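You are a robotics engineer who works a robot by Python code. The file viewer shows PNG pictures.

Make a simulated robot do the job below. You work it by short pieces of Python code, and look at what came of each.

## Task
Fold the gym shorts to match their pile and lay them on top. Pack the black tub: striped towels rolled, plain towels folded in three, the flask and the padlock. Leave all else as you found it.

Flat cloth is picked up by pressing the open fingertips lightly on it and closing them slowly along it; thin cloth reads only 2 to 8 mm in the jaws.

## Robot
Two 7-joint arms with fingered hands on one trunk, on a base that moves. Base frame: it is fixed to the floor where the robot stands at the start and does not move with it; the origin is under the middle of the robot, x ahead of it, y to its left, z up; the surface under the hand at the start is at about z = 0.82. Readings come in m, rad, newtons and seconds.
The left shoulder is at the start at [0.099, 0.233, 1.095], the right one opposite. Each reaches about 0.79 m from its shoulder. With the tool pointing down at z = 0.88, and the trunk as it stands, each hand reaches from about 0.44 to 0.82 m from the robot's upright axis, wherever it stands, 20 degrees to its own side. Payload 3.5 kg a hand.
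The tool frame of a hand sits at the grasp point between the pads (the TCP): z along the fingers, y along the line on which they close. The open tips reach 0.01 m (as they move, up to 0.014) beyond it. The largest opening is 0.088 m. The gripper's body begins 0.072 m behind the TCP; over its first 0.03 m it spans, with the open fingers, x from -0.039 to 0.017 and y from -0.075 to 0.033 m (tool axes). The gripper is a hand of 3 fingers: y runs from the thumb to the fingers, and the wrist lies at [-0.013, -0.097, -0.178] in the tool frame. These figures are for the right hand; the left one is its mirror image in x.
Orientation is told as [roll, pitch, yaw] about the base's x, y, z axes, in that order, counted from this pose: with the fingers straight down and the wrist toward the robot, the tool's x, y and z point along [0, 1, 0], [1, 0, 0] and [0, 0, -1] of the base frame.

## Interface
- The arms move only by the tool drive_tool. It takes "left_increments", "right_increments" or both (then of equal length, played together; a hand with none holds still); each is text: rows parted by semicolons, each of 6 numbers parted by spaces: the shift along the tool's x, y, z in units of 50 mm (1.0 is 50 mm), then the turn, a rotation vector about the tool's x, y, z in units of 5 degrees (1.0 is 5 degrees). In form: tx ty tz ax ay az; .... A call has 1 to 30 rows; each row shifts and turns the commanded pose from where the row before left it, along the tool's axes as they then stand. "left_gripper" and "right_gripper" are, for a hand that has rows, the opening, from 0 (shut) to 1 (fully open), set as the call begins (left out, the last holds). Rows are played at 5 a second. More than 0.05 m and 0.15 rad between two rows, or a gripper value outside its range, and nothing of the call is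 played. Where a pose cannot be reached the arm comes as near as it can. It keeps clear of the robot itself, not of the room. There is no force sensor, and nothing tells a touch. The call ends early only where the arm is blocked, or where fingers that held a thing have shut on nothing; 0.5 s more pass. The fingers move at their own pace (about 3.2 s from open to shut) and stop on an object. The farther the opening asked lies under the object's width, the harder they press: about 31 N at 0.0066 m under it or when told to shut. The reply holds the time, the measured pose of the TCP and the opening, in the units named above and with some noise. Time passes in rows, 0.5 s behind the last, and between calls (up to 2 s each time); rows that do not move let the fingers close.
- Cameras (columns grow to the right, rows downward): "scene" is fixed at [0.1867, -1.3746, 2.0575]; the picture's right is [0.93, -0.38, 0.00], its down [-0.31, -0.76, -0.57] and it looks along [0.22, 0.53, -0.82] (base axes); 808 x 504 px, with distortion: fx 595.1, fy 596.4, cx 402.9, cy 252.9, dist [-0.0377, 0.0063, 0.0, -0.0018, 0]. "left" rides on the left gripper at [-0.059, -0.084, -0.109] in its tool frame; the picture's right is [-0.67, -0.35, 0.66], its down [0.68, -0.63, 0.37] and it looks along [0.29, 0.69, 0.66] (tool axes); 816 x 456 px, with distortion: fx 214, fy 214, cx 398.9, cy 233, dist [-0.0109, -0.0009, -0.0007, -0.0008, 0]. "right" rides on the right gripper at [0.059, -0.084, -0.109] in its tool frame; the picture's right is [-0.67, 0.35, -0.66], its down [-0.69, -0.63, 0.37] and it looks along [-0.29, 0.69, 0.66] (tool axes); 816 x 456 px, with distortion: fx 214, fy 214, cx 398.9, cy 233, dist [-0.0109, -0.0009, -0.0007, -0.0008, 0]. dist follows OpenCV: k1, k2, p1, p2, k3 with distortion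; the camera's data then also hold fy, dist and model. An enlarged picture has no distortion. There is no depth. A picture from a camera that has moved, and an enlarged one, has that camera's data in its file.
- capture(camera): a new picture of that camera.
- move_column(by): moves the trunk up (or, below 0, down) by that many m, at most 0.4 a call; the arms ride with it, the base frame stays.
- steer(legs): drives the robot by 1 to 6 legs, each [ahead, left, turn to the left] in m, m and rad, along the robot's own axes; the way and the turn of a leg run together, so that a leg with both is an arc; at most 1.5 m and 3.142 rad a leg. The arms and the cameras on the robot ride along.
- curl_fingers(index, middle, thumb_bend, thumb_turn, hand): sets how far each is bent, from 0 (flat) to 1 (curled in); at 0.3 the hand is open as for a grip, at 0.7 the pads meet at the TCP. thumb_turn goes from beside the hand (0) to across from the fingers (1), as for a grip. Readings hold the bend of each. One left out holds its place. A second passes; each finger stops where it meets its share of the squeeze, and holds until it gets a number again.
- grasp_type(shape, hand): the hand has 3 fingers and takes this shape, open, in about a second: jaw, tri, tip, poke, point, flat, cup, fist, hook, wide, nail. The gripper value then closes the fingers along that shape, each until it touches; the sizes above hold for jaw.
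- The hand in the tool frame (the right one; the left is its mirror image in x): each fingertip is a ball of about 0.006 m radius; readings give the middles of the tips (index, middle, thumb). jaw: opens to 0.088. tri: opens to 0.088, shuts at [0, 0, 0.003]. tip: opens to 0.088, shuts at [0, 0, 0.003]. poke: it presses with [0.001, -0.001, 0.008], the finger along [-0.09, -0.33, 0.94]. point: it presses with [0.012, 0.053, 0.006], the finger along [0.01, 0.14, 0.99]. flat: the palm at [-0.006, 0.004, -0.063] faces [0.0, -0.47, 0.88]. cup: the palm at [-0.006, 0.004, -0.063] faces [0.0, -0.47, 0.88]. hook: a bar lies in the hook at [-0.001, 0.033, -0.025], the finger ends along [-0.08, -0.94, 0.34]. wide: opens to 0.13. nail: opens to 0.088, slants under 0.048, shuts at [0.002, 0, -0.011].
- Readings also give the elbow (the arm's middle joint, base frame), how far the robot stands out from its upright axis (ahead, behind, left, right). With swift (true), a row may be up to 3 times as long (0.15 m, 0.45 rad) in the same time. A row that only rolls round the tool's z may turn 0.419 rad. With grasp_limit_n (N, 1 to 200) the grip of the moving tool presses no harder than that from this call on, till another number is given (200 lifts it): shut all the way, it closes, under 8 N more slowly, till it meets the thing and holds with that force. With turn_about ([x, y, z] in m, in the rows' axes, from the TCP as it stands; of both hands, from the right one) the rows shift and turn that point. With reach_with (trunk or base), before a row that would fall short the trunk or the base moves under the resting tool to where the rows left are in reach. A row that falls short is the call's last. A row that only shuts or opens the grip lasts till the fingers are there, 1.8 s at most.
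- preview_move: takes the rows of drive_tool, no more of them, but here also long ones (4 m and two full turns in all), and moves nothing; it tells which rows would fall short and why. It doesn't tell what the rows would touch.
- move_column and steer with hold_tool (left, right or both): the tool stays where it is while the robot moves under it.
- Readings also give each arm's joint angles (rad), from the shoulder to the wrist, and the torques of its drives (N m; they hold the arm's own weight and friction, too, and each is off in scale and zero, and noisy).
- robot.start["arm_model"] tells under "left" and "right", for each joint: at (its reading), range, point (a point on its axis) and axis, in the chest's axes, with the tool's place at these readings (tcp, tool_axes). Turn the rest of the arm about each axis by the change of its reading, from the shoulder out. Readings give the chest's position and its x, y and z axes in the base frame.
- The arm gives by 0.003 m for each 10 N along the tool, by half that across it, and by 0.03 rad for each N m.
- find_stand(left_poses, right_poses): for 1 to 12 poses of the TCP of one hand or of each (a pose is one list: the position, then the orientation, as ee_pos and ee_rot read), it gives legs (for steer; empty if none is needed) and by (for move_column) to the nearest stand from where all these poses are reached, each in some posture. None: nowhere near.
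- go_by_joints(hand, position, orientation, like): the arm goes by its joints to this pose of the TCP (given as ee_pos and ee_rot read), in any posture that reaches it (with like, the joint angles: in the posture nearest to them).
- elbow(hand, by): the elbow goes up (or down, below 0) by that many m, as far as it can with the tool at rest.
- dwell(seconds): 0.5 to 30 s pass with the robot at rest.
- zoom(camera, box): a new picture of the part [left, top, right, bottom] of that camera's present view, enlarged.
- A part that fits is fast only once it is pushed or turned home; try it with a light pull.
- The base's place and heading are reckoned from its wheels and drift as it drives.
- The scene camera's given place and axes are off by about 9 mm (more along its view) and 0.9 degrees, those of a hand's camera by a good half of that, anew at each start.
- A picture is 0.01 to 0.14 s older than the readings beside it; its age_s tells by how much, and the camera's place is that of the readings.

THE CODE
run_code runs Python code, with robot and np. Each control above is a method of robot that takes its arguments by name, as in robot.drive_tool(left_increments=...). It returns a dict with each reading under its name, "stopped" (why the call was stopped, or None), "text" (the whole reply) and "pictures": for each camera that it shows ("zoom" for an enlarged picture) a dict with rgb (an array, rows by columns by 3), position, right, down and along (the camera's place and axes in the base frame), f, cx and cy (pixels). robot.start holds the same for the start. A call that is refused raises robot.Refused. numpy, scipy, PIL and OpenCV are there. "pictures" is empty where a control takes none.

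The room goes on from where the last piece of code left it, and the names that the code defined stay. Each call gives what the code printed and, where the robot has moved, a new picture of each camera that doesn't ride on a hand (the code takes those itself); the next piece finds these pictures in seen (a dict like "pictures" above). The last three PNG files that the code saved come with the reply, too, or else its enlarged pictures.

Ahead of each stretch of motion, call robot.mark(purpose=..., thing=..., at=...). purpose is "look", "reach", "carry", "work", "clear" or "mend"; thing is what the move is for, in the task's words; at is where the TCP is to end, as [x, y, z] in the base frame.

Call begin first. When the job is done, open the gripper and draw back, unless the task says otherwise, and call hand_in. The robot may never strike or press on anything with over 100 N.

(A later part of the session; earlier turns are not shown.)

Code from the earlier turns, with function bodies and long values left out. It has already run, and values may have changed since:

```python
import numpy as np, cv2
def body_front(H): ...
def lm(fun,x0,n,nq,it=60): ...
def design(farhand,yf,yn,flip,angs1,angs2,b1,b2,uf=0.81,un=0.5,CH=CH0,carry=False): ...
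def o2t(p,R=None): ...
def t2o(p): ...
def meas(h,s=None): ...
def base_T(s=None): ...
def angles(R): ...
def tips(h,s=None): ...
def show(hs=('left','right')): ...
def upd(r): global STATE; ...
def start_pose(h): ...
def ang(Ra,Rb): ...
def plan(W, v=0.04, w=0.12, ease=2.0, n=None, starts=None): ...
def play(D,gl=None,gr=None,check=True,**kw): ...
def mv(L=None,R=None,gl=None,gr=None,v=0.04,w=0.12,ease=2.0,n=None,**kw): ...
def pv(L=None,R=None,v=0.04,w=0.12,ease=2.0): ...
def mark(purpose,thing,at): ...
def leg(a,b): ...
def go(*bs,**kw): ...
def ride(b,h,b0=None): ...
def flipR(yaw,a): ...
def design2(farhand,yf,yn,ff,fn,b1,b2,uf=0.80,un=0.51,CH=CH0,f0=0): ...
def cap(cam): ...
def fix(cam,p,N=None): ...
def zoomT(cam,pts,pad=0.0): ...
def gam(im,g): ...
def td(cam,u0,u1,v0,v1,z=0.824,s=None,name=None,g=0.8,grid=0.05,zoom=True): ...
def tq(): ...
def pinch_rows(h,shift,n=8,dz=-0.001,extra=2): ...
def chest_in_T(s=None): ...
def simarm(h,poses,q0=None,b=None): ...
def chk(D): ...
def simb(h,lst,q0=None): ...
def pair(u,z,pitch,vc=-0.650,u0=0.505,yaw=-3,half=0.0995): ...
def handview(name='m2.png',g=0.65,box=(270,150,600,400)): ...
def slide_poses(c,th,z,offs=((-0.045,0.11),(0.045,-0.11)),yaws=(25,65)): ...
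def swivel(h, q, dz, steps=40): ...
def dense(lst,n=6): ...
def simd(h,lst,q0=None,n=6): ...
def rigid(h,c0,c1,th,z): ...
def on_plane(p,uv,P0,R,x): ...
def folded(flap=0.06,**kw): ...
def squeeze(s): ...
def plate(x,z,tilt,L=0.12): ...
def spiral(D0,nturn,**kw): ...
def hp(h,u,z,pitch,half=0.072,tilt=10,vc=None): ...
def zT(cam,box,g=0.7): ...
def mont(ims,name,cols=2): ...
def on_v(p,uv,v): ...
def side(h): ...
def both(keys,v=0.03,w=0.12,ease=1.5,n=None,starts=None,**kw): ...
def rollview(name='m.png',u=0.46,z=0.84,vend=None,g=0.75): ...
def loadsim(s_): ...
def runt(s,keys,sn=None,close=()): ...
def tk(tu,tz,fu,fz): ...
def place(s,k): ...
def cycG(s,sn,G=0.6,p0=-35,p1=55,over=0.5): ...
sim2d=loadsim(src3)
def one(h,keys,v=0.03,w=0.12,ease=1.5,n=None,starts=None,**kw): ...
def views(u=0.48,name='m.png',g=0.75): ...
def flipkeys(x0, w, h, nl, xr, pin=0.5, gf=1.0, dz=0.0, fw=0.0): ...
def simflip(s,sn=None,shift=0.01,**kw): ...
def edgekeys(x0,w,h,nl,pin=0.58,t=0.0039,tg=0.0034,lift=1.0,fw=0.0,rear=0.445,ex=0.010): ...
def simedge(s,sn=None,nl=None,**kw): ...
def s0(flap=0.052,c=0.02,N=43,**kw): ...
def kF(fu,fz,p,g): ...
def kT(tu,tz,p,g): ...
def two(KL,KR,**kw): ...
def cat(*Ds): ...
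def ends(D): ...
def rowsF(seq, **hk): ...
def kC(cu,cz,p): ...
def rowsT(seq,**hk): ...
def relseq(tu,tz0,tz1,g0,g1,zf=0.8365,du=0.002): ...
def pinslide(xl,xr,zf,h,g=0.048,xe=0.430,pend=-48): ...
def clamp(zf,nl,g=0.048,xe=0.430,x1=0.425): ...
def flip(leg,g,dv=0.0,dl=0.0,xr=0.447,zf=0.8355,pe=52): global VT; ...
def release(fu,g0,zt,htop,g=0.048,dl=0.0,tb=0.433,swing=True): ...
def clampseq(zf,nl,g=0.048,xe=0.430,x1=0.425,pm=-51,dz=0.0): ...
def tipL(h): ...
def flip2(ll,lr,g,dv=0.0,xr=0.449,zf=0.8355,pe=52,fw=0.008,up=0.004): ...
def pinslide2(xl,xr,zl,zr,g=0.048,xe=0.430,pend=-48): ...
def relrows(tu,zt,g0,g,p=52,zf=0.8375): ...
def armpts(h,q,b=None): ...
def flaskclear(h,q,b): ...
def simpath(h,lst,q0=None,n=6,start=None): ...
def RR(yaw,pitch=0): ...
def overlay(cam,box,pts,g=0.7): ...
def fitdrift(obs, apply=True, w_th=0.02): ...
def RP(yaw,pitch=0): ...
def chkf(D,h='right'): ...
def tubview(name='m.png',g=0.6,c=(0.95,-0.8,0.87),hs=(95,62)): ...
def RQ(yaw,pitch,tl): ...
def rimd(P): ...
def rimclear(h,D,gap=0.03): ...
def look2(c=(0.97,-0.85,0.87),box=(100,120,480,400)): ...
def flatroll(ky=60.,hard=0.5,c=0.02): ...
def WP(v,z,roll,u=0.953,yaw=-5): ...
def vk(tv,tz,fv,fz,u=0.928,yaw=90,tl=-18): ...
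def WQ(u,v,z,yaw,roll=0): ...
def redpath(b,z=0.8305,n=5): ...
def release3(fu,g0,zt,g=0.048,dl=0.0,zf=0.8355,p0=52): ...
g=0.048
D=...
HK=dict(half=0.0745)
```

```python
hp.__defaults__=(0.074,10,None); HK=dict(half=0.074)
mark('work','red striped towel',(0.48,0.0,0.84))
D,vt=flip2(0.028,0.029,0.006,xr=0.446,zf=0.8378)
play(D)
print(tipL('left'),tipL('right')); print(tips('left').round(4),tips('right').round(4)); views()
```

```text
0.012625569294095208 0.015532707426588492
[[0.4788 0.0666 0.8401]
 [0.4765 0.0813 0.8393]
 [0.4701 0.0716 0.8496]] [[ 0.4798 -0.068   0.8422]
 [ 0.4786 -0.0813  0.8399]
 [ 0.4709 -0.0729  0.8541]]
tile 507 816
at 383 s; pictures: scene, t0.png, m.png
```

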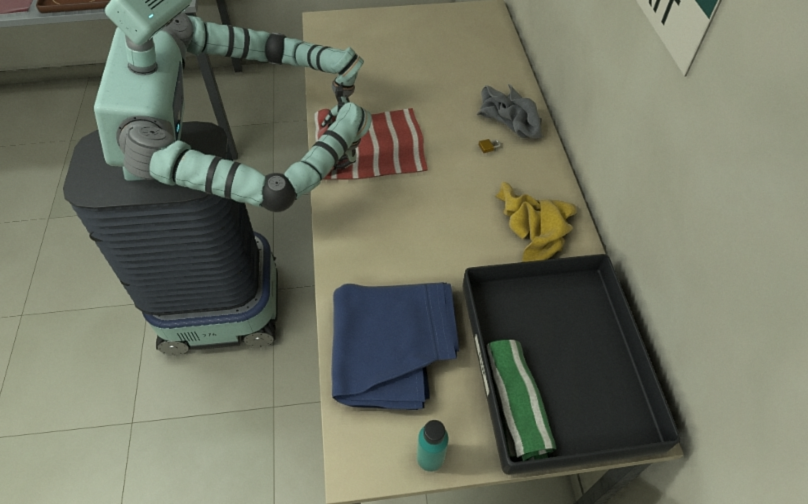

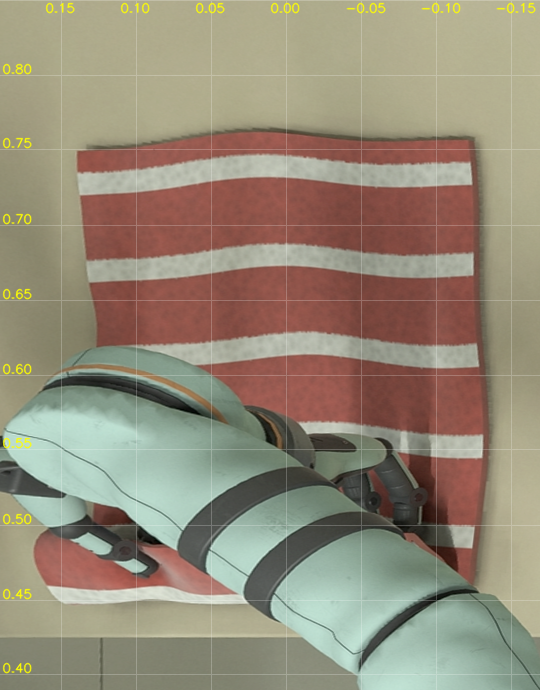

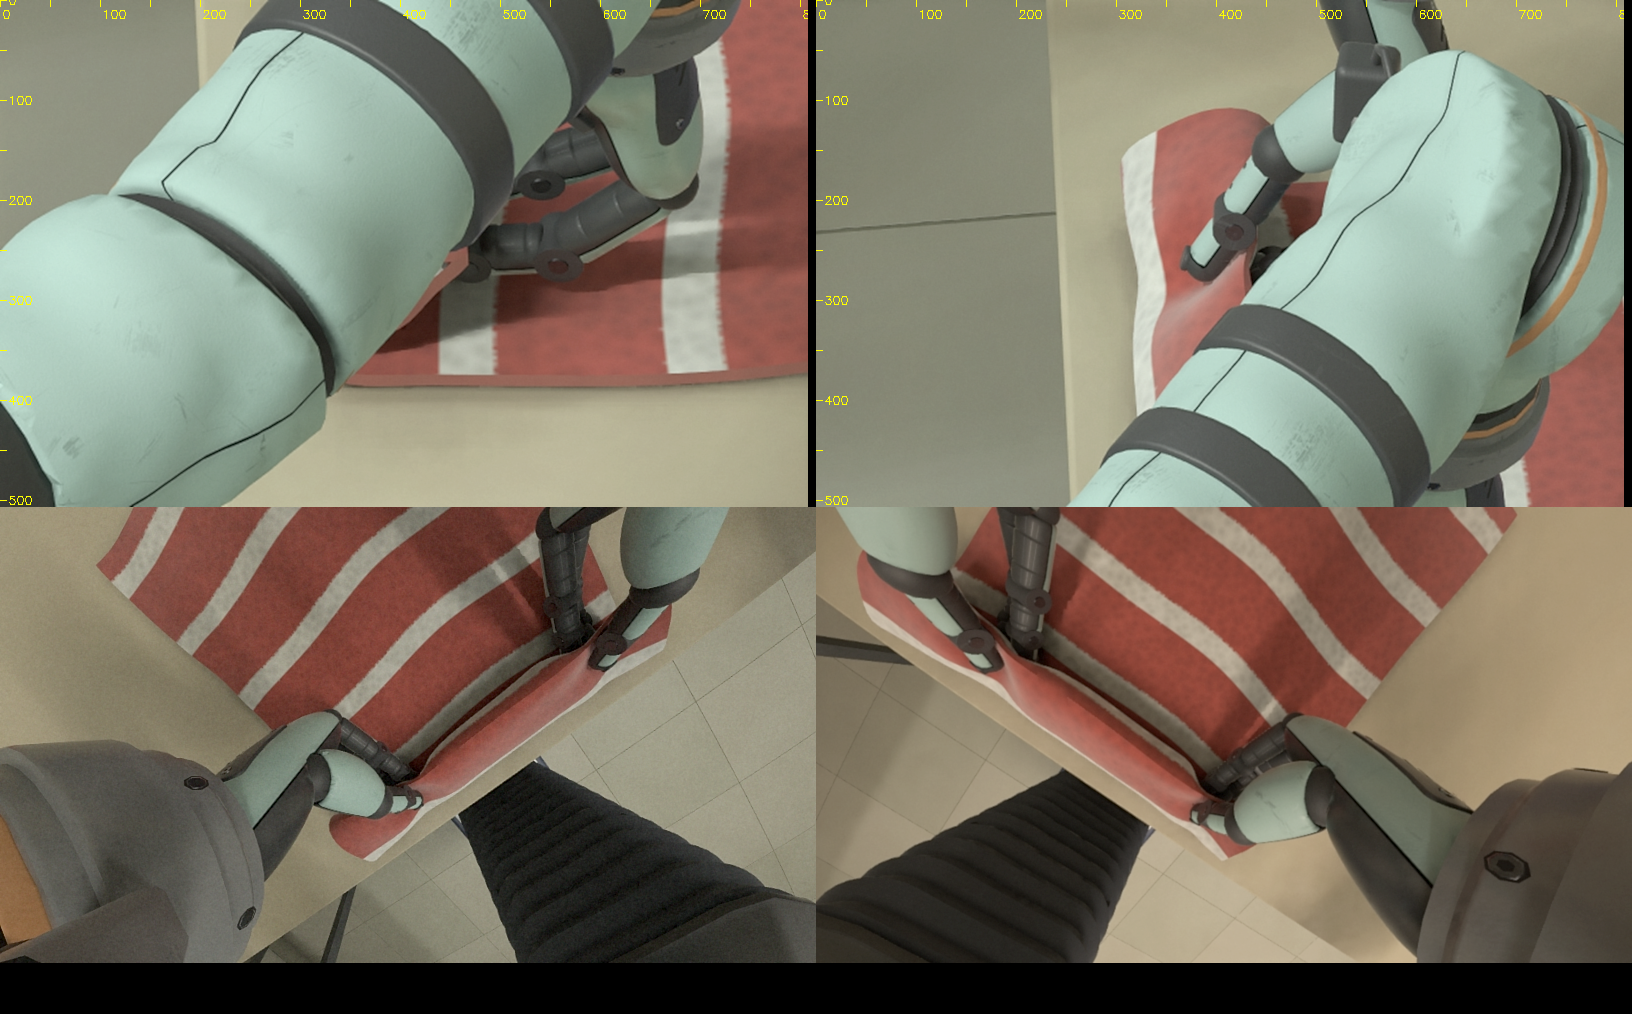

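```python
def liftL(D,dz=0.0012): 
    D=dict(D); D['left']=[(p+[0,0,dz],R) for p,R in D['left']]; return D
def release4(fu,g0,zt,htop,g=0.048,dl=0.0,tb=0.433,swing=True,zf=0.8378,fwd=0.002):
    L=g0+0.012; p1=max(22,np.degrees(np.arcsin(min(0.9,(zt+0.0035-zf)/L))))
    D0=two([kF(fu+dl,zf,p1,g0)],[kF(fu,zf,p1,g0)],v=0.02,w=0.145,ease=0.5)
    tu=sim2d.fromF(fu,zf,p1,g0)[0]; n=int(np.ceil((g-g0+0.002)/0.0055)); seq=[]; p=p1
    for k in range(1,n+1):
        gk=min(g,g0-0.002+0.0055*k); tz=zt+0.002*max(0,1-(k-1)/2); p=max(p-8.2,np.degrees(np.arcsin((tz-zf-0.001)/(gk+0.012))))
        seq.append((tu+fwd/2*min(2,k-1),max(tz,zf+(gk+0.012)*np.sin(np.radians(p))),p,gk))
    D1=rowsT({'left':[(e[0]+dl,)+e[1:] for e in seq],'right':seq})
    if swing: D1=cat(D1,both([kT(tu-0.002,htop+0.012,0,g),kT(0.454,htop+0.013,-7,g),kT(tb,htop-0.004,-17,g)],v=0.017,w=0.12,ease=1.2,starts=ends(D1)))
    return liftL(D0),liftL(D1)
D0,D1=release4(0.485,0.003,0.8385,0.85)
play(D0); play(D1,gl=0.048/0.088,gr=0.048/0.088)
print(tips('left').round(4),tips('right').round(4)); views()
```

```text
[[0.4911 0.0675 0.8634]
 [0.492  0.0811 0.8609]
 [0.4326 0.0727 0.8469]] [[ 0.4905 -0.0673  0.865 ]
 [ 0.4915 -0.0813  0.861 ]
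 [ 0.4326 -0.0727  0.8464]]
tile 507 816
at 388 s; pictures: scene, t0.png, m.png
```

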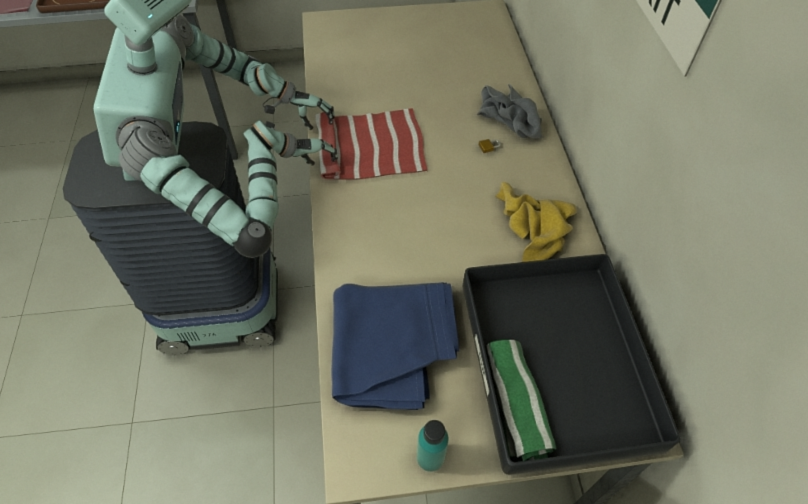

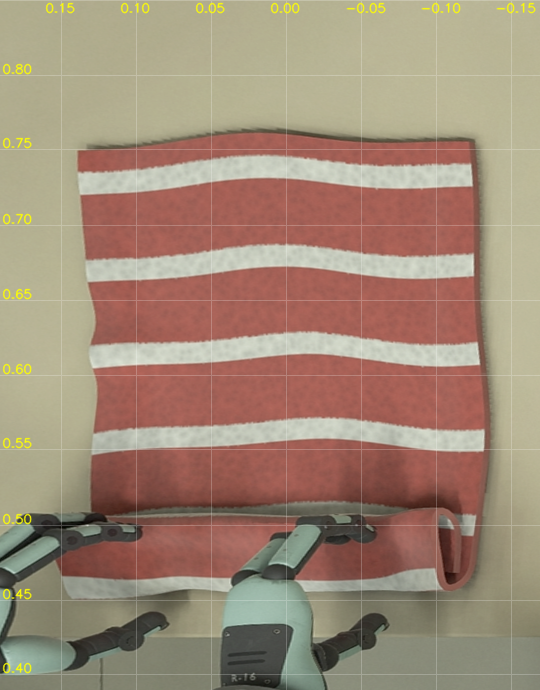

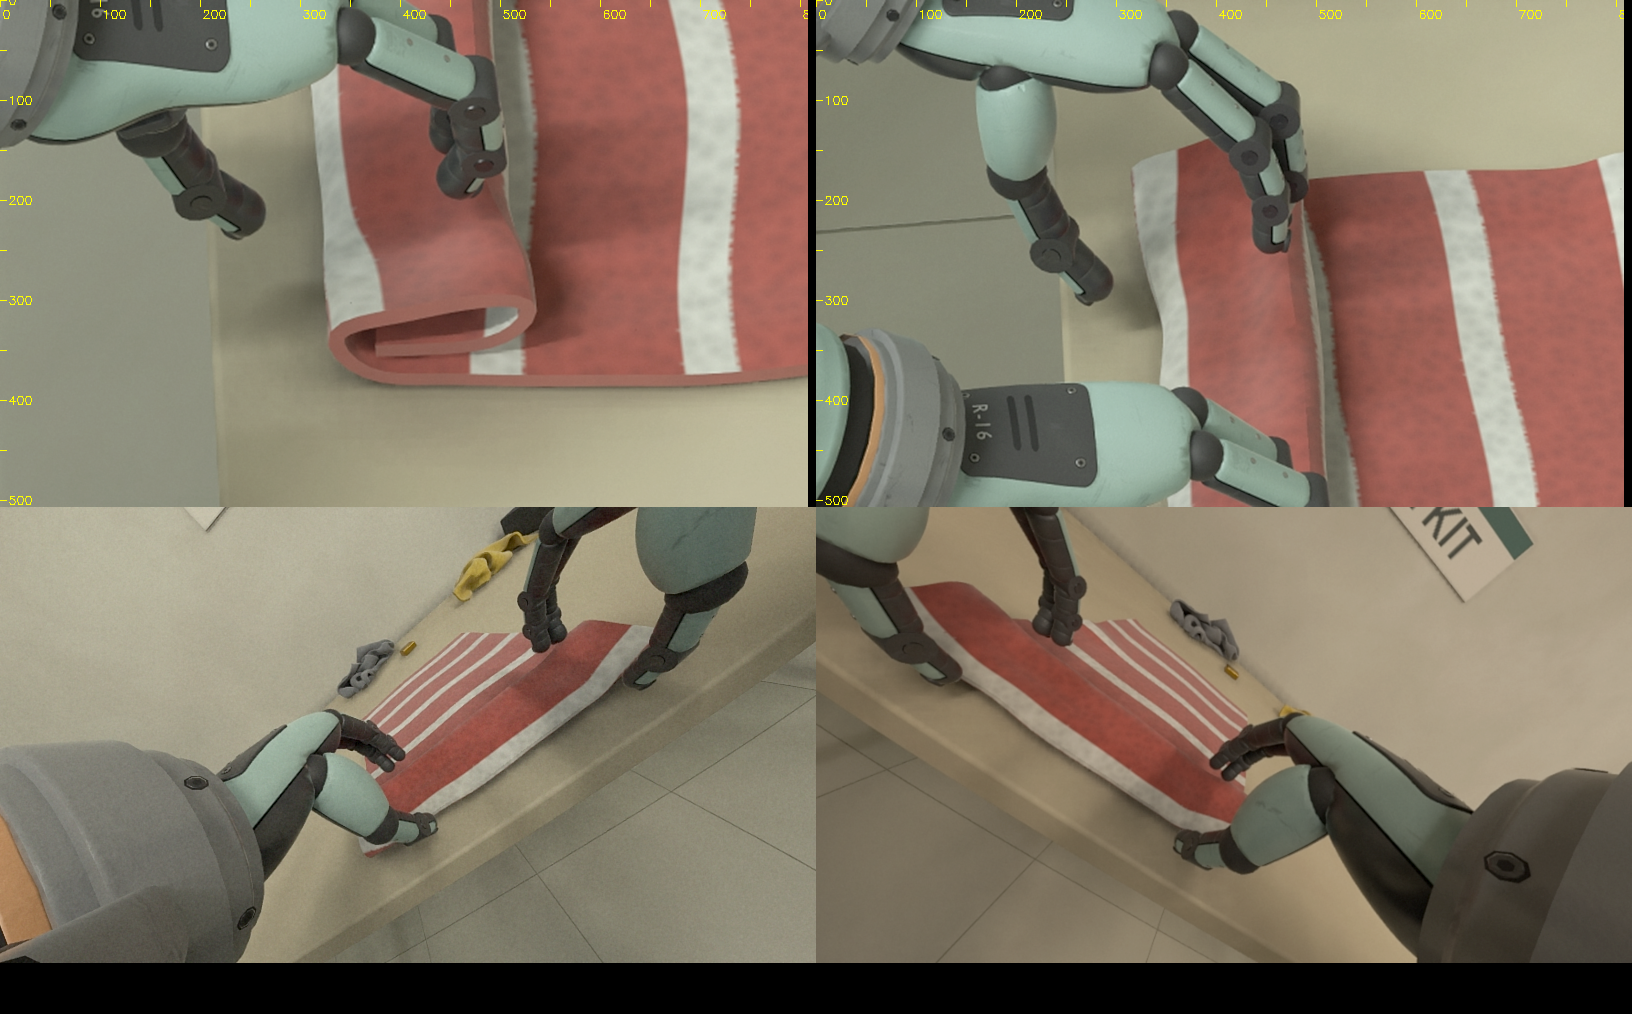

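```python
mark('work','red striped towel',(0.42,0.0,0.83))
play(pinslide2(0.484,0.484,0.839,0.838))
print(tips('left').round(4),tips('right').round(4)); views(u=0.45)
```

```text
[[0.4303 0.0674 0.8378]
 [0.4324 0.0809 0.8362]
 [0.3886 0.0727 0.7937]] [[ 0.4289 -0.0668  0.8373]
 [ 0.4318 -0.0812  0.8369]
 [ 0.3884 -0.073   0.7935]]
tile 507 816
at 391 s; pictures: scene, t0.png, m.png
```

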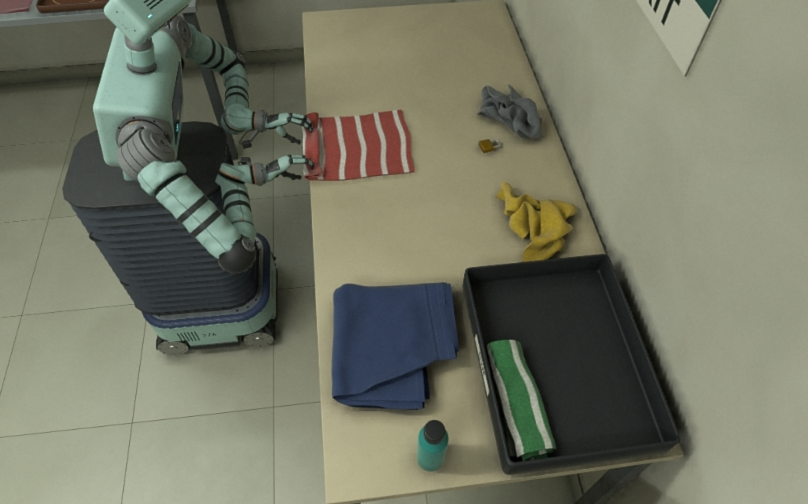

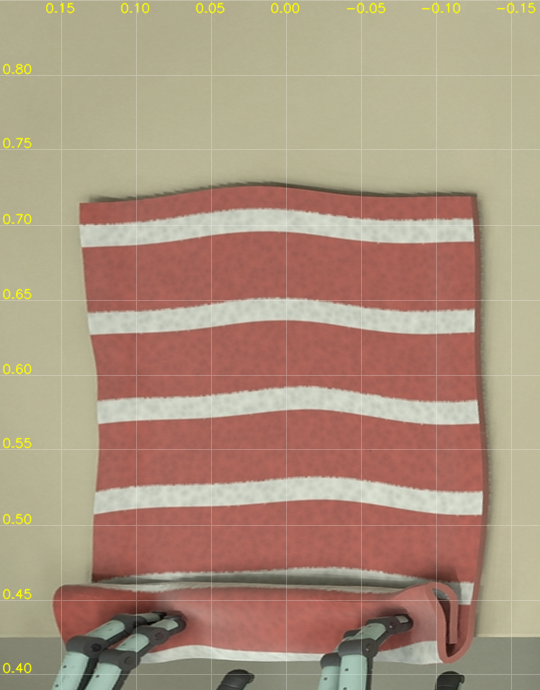

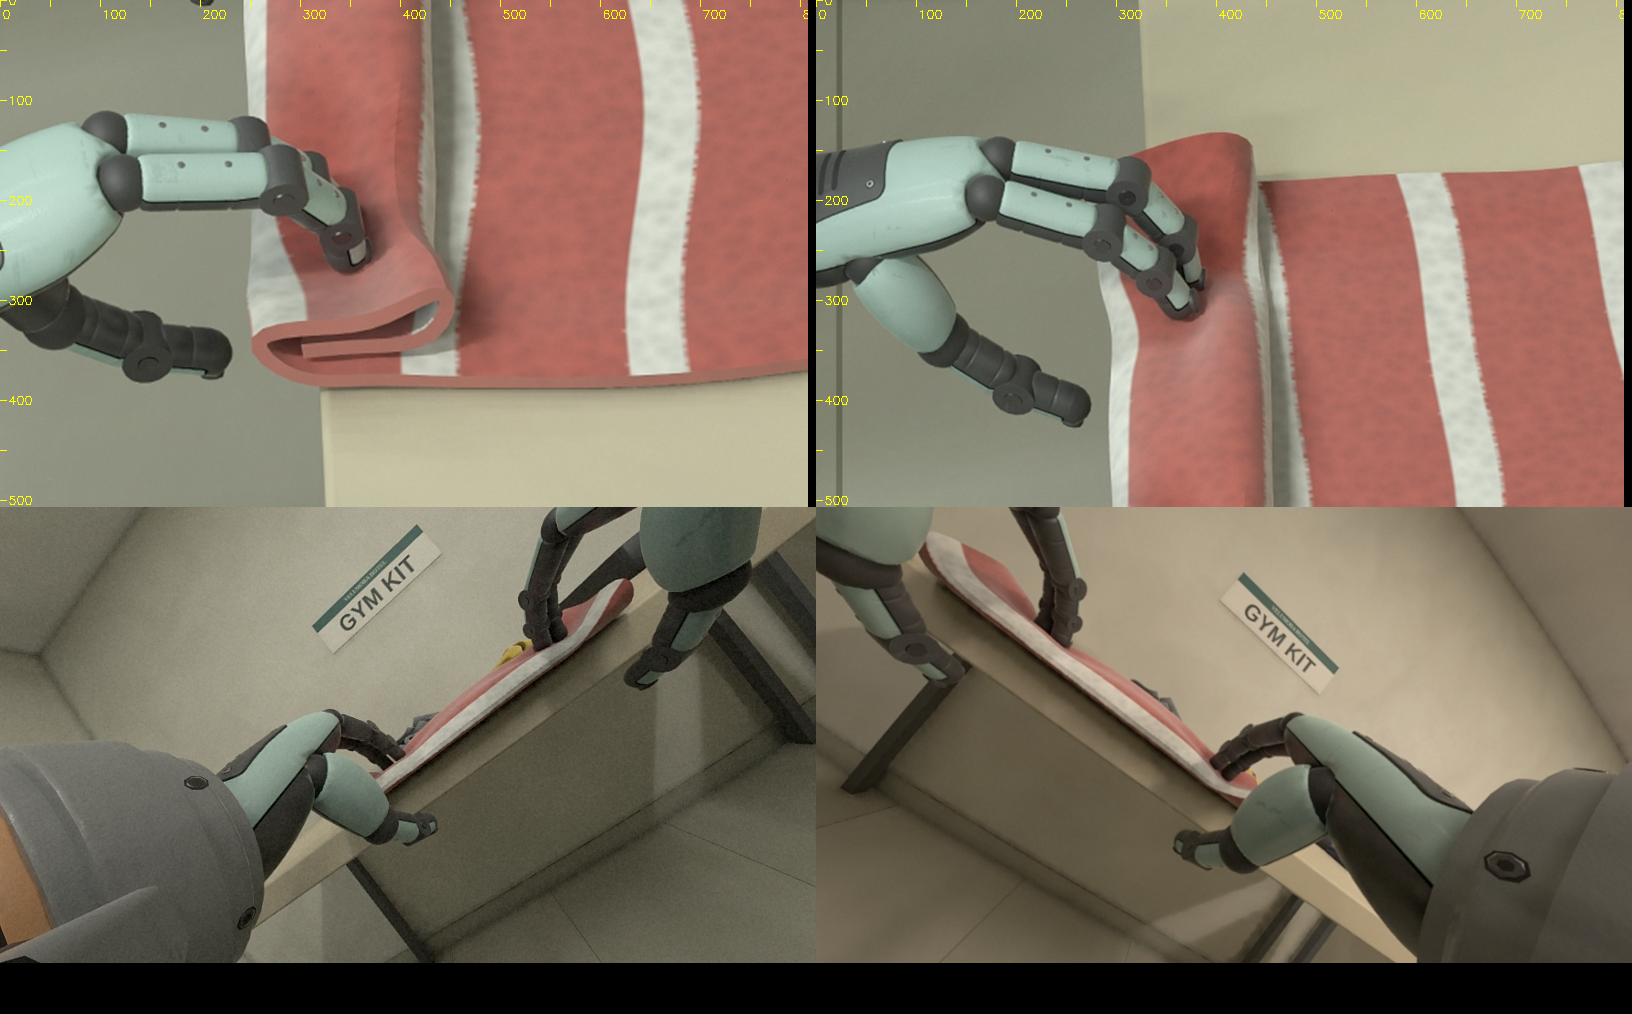

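```python
play(rowsF({'left':clampseq(0.839,3,pm=-55,x1=0.423),'right':clampseq(0.838,3,pm=-55,x1=0.423)},**HK),gl=0,gr=0,grasp_limit_n=8)
print(tipL('left'),tipL('right'))
assert 0.0165<tipL('left')<0.027 and 0.0165<tipL('right')<0.027
views(u=0.45)
```

```text
0.022315745562270593 0.02129870888105662
tile 507 816
at 394 s; pictures: scene, t0.png, m.png
```

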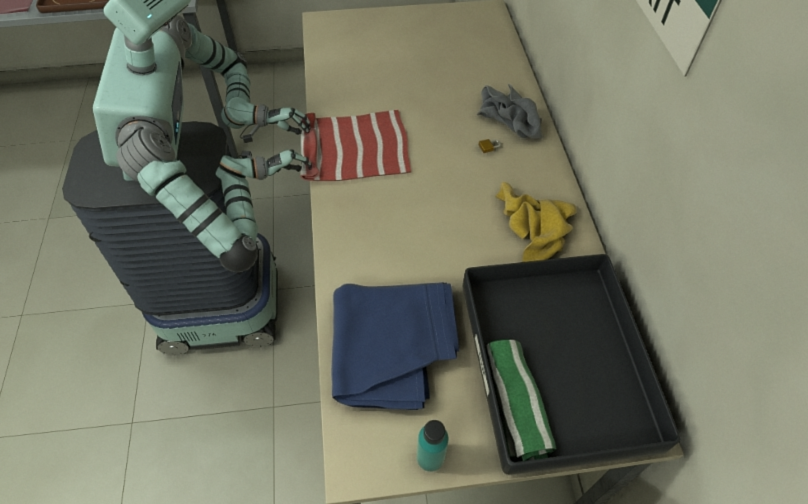

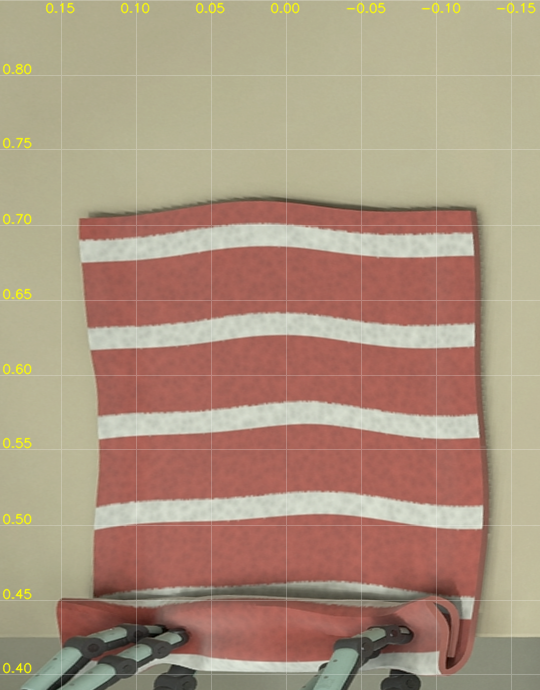

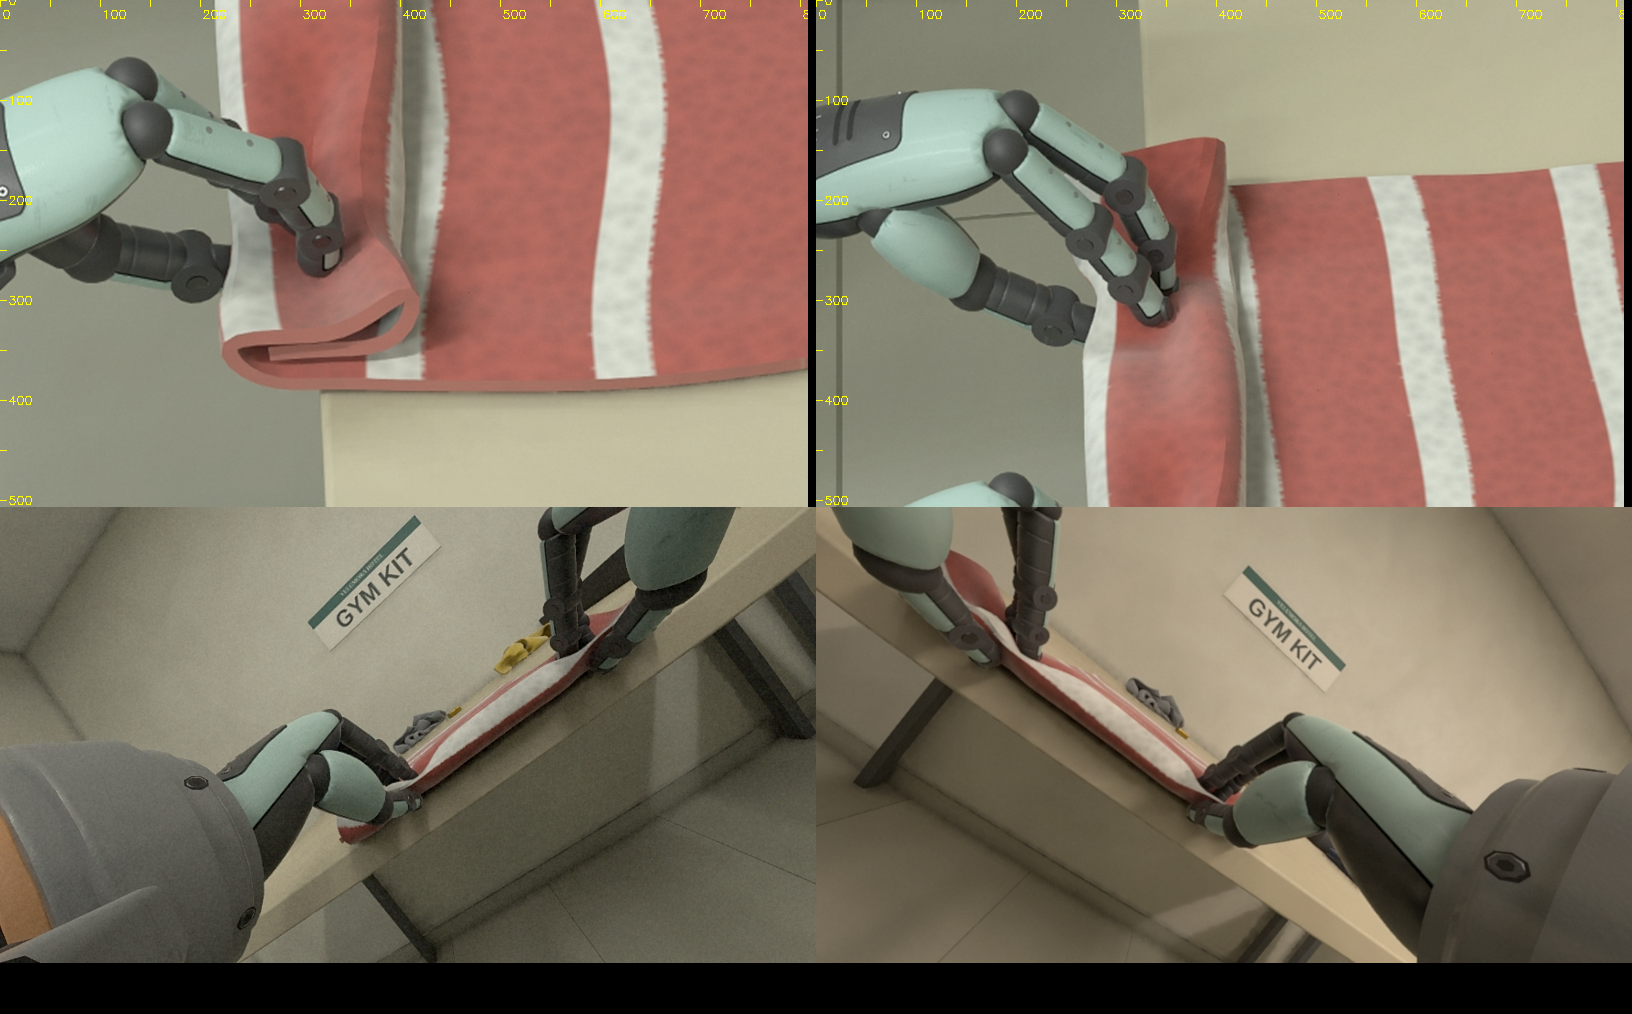

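```python
mark('work','red striped towel',(0.485,0.0,0.845))
D,vt=flip2(0.032,0.033,0.008,xr=0.449,zf=0.8375)
play(liftL(D))
g0=(tipL('left')+tipL('right'))/2-0.012; print(tipL('left'),tipL('right')); print(tips('left').round(4),tips('right').round(4))
D0,D1=release4(0.492,g0,0.8428,0.855)
play(D0); play(D1,gl=0.048/0.088,gr=0.048/0.088)
views()
```

```text
0.015363756051174383 0.01780709128409247
[[0.4846 0.0662 0.8435]
 [0.4844 0.0813 0.8412]
 [0.4752 0.0744 0.8545]] [[ 0.4859 -0.0667  0.8419]
 [ 0.4851 -0.0807  0.8394]
 [ 0.4755 -0.0722  0.8553]]
tile 507 816
at 402 s; pictures: scene, t0.png, m.png
```

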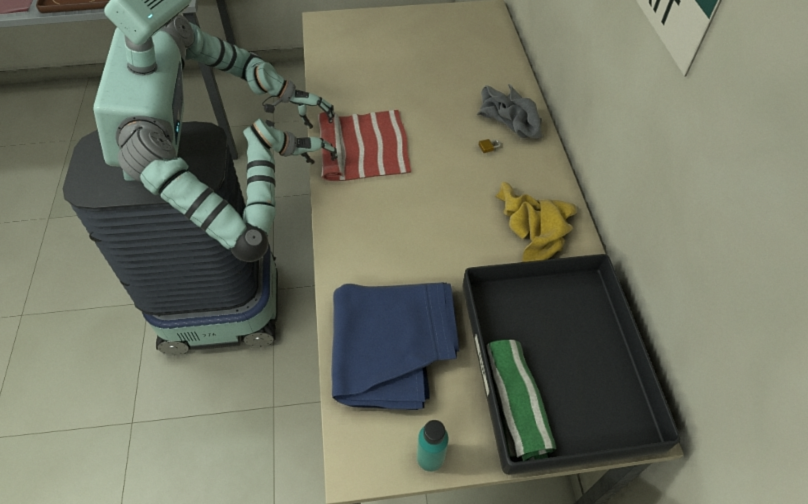

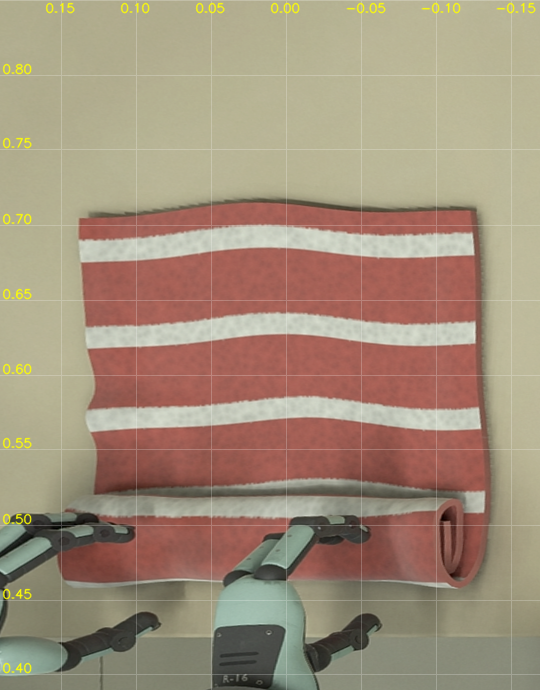

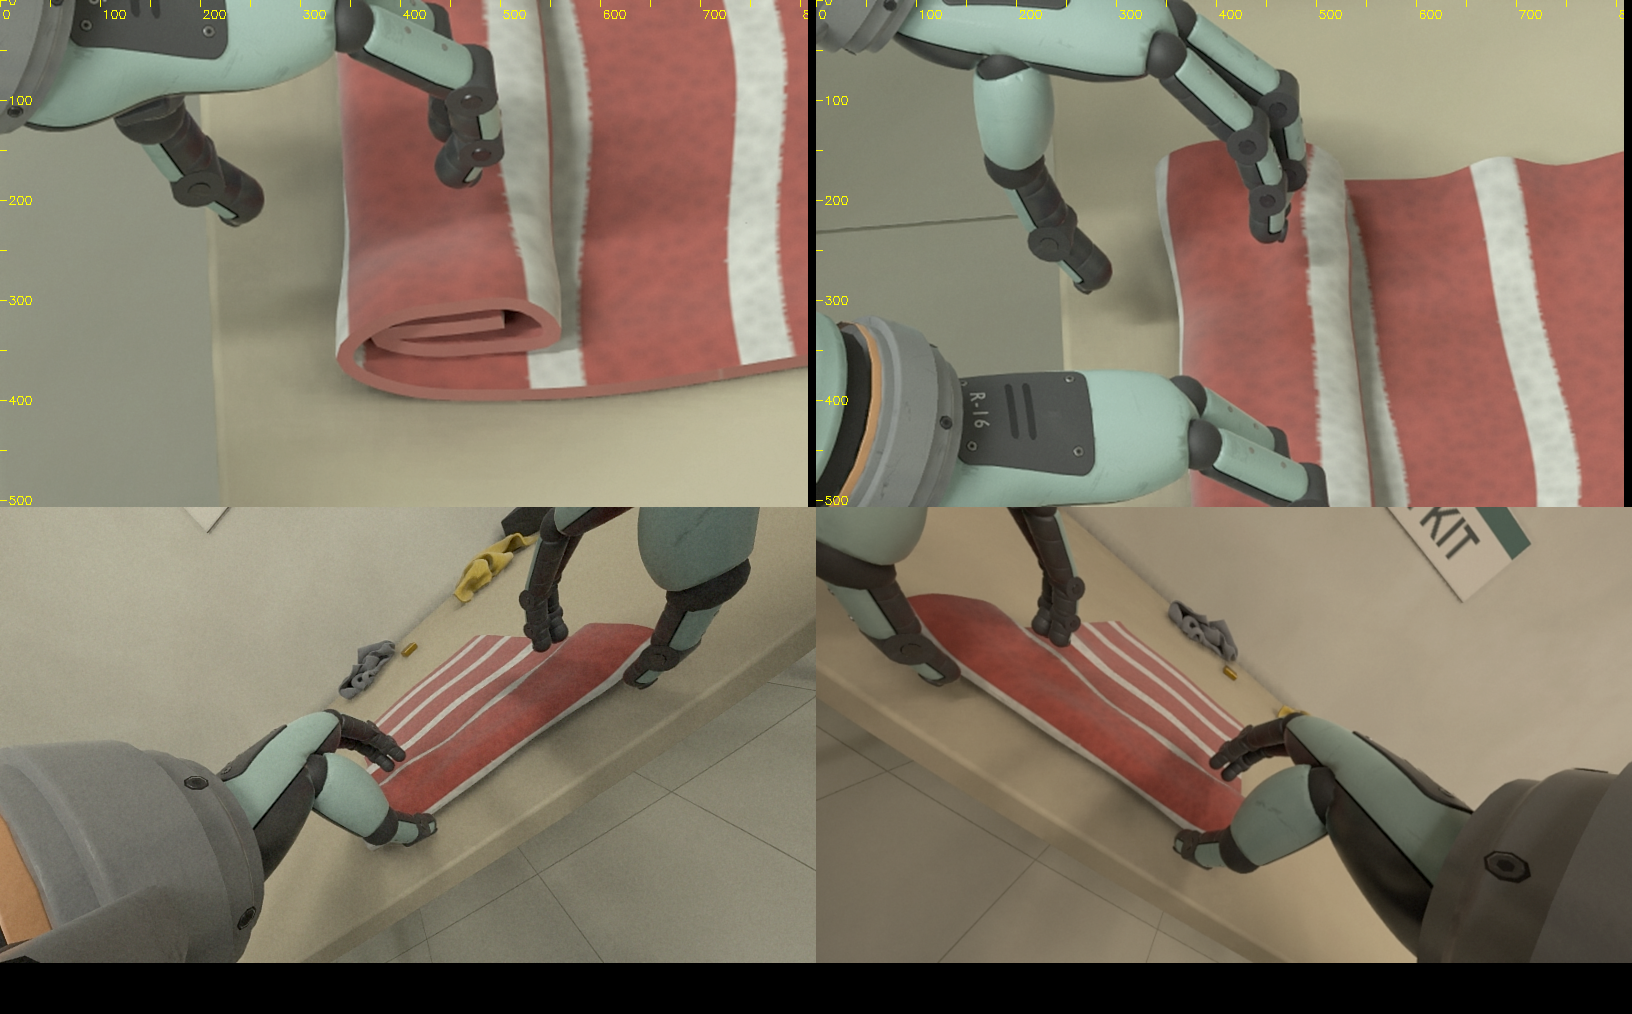

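```python
mark('work','red striped towel',(0.42,0.0,0.83))
play(pinslide2(0.493,0.493,0.8418,0.8408))
print(tips('left').round(4),tips('right').round(4)); views(u=0.45)
```

```text
[[0.4293 0.066  0.8411]
 [0.431  0.0815 0.8388]
 [0.3891 0.0727 0.796 ]] [[ 0.4297 -0.0678  0.8417]
 [ 0.4311 -0.0828  0.8397]
 [ 0.3894 -0.0731  0.7969]]
tile 507 816
at 405 s; pictures: scene, t0.png, m.png
```

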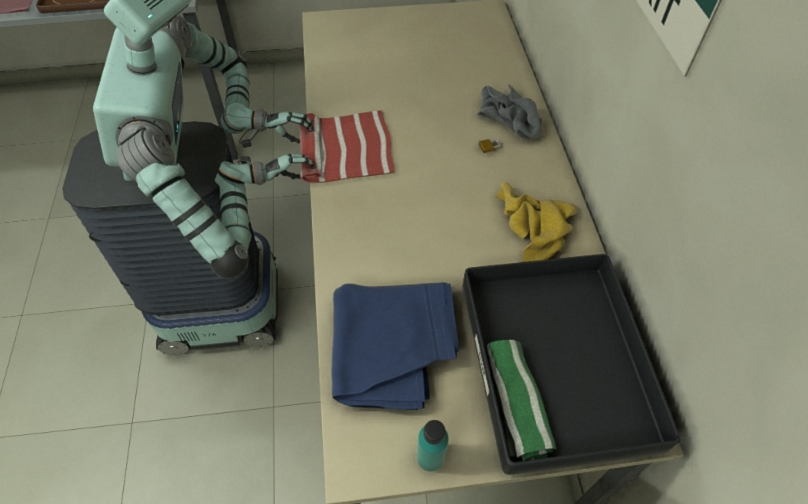

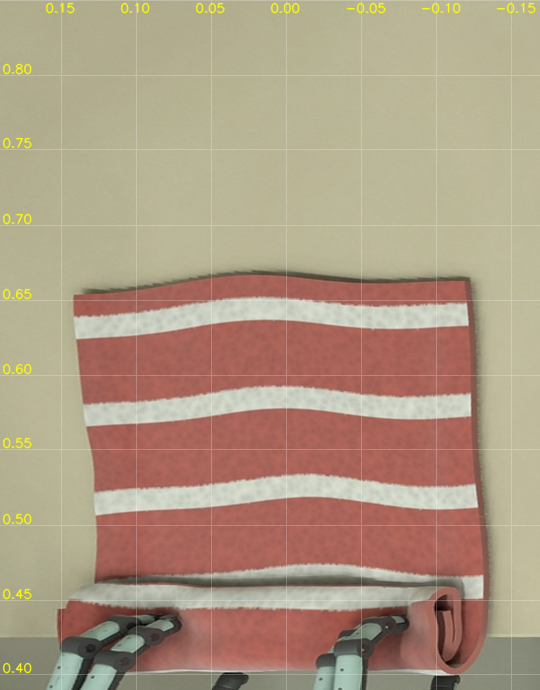

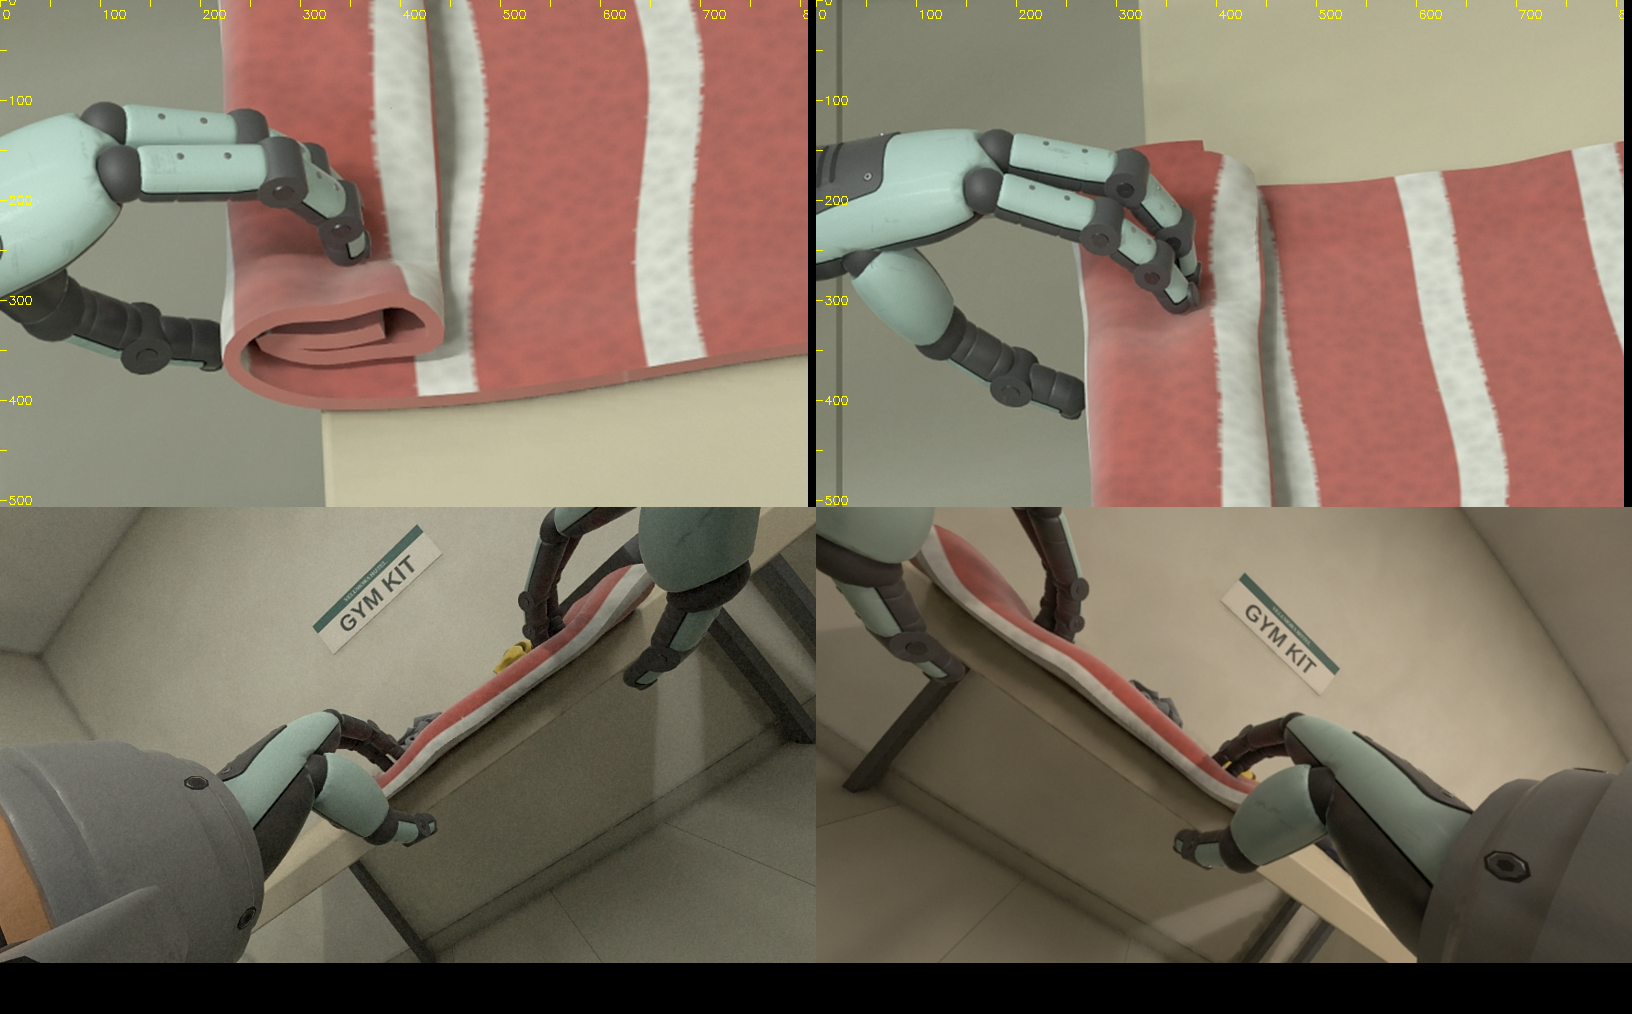

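```python
play(rowsF({'left':clampseq(0.8418,4,pm=-55,x1=0.424),'right':clampseq(0.8408,4,pm=-55,x1=0.424)},**HK),gl=0,gr=0,grasp_limit_n=8)
print(tipL('left'),tipL('right'))
assert 0.019<tipL('left')<0.031 and 0.019<tipL('right')<0.031
views(u=0.45,name='m0.png')
mark('work','red striped towel',(0.485,0.0,0.845))
D,vt=flip2(0.034,0.034,0.011,xr=0.449,zf=0.8375)
play(liftL(D))
g0=(tipL('left')+tipL('right'))/2-0.012; print(tipL('left'),tipL('right')); print(tips('left').round(4),tips('right').round(4))
views()
```

```text
0.024472535626697923 0.026731535683533057
tile 507 816
0.02117740541237284 0.02052772515404472
[[0.4873 0.0672 0.8412]
 [0.4875 0.0801 0.8405]
 [0.4749 0.0727 0.8579]] [[ 0.4873 -0.0678  0.8418]
 [ 0.4884 -0.0816  0.839 ]
 [ 0.4758 -0.0731  0.8569]]
tile 507 816
at 411 s; pictures: scene, m0.png, t0.png, m.png
```

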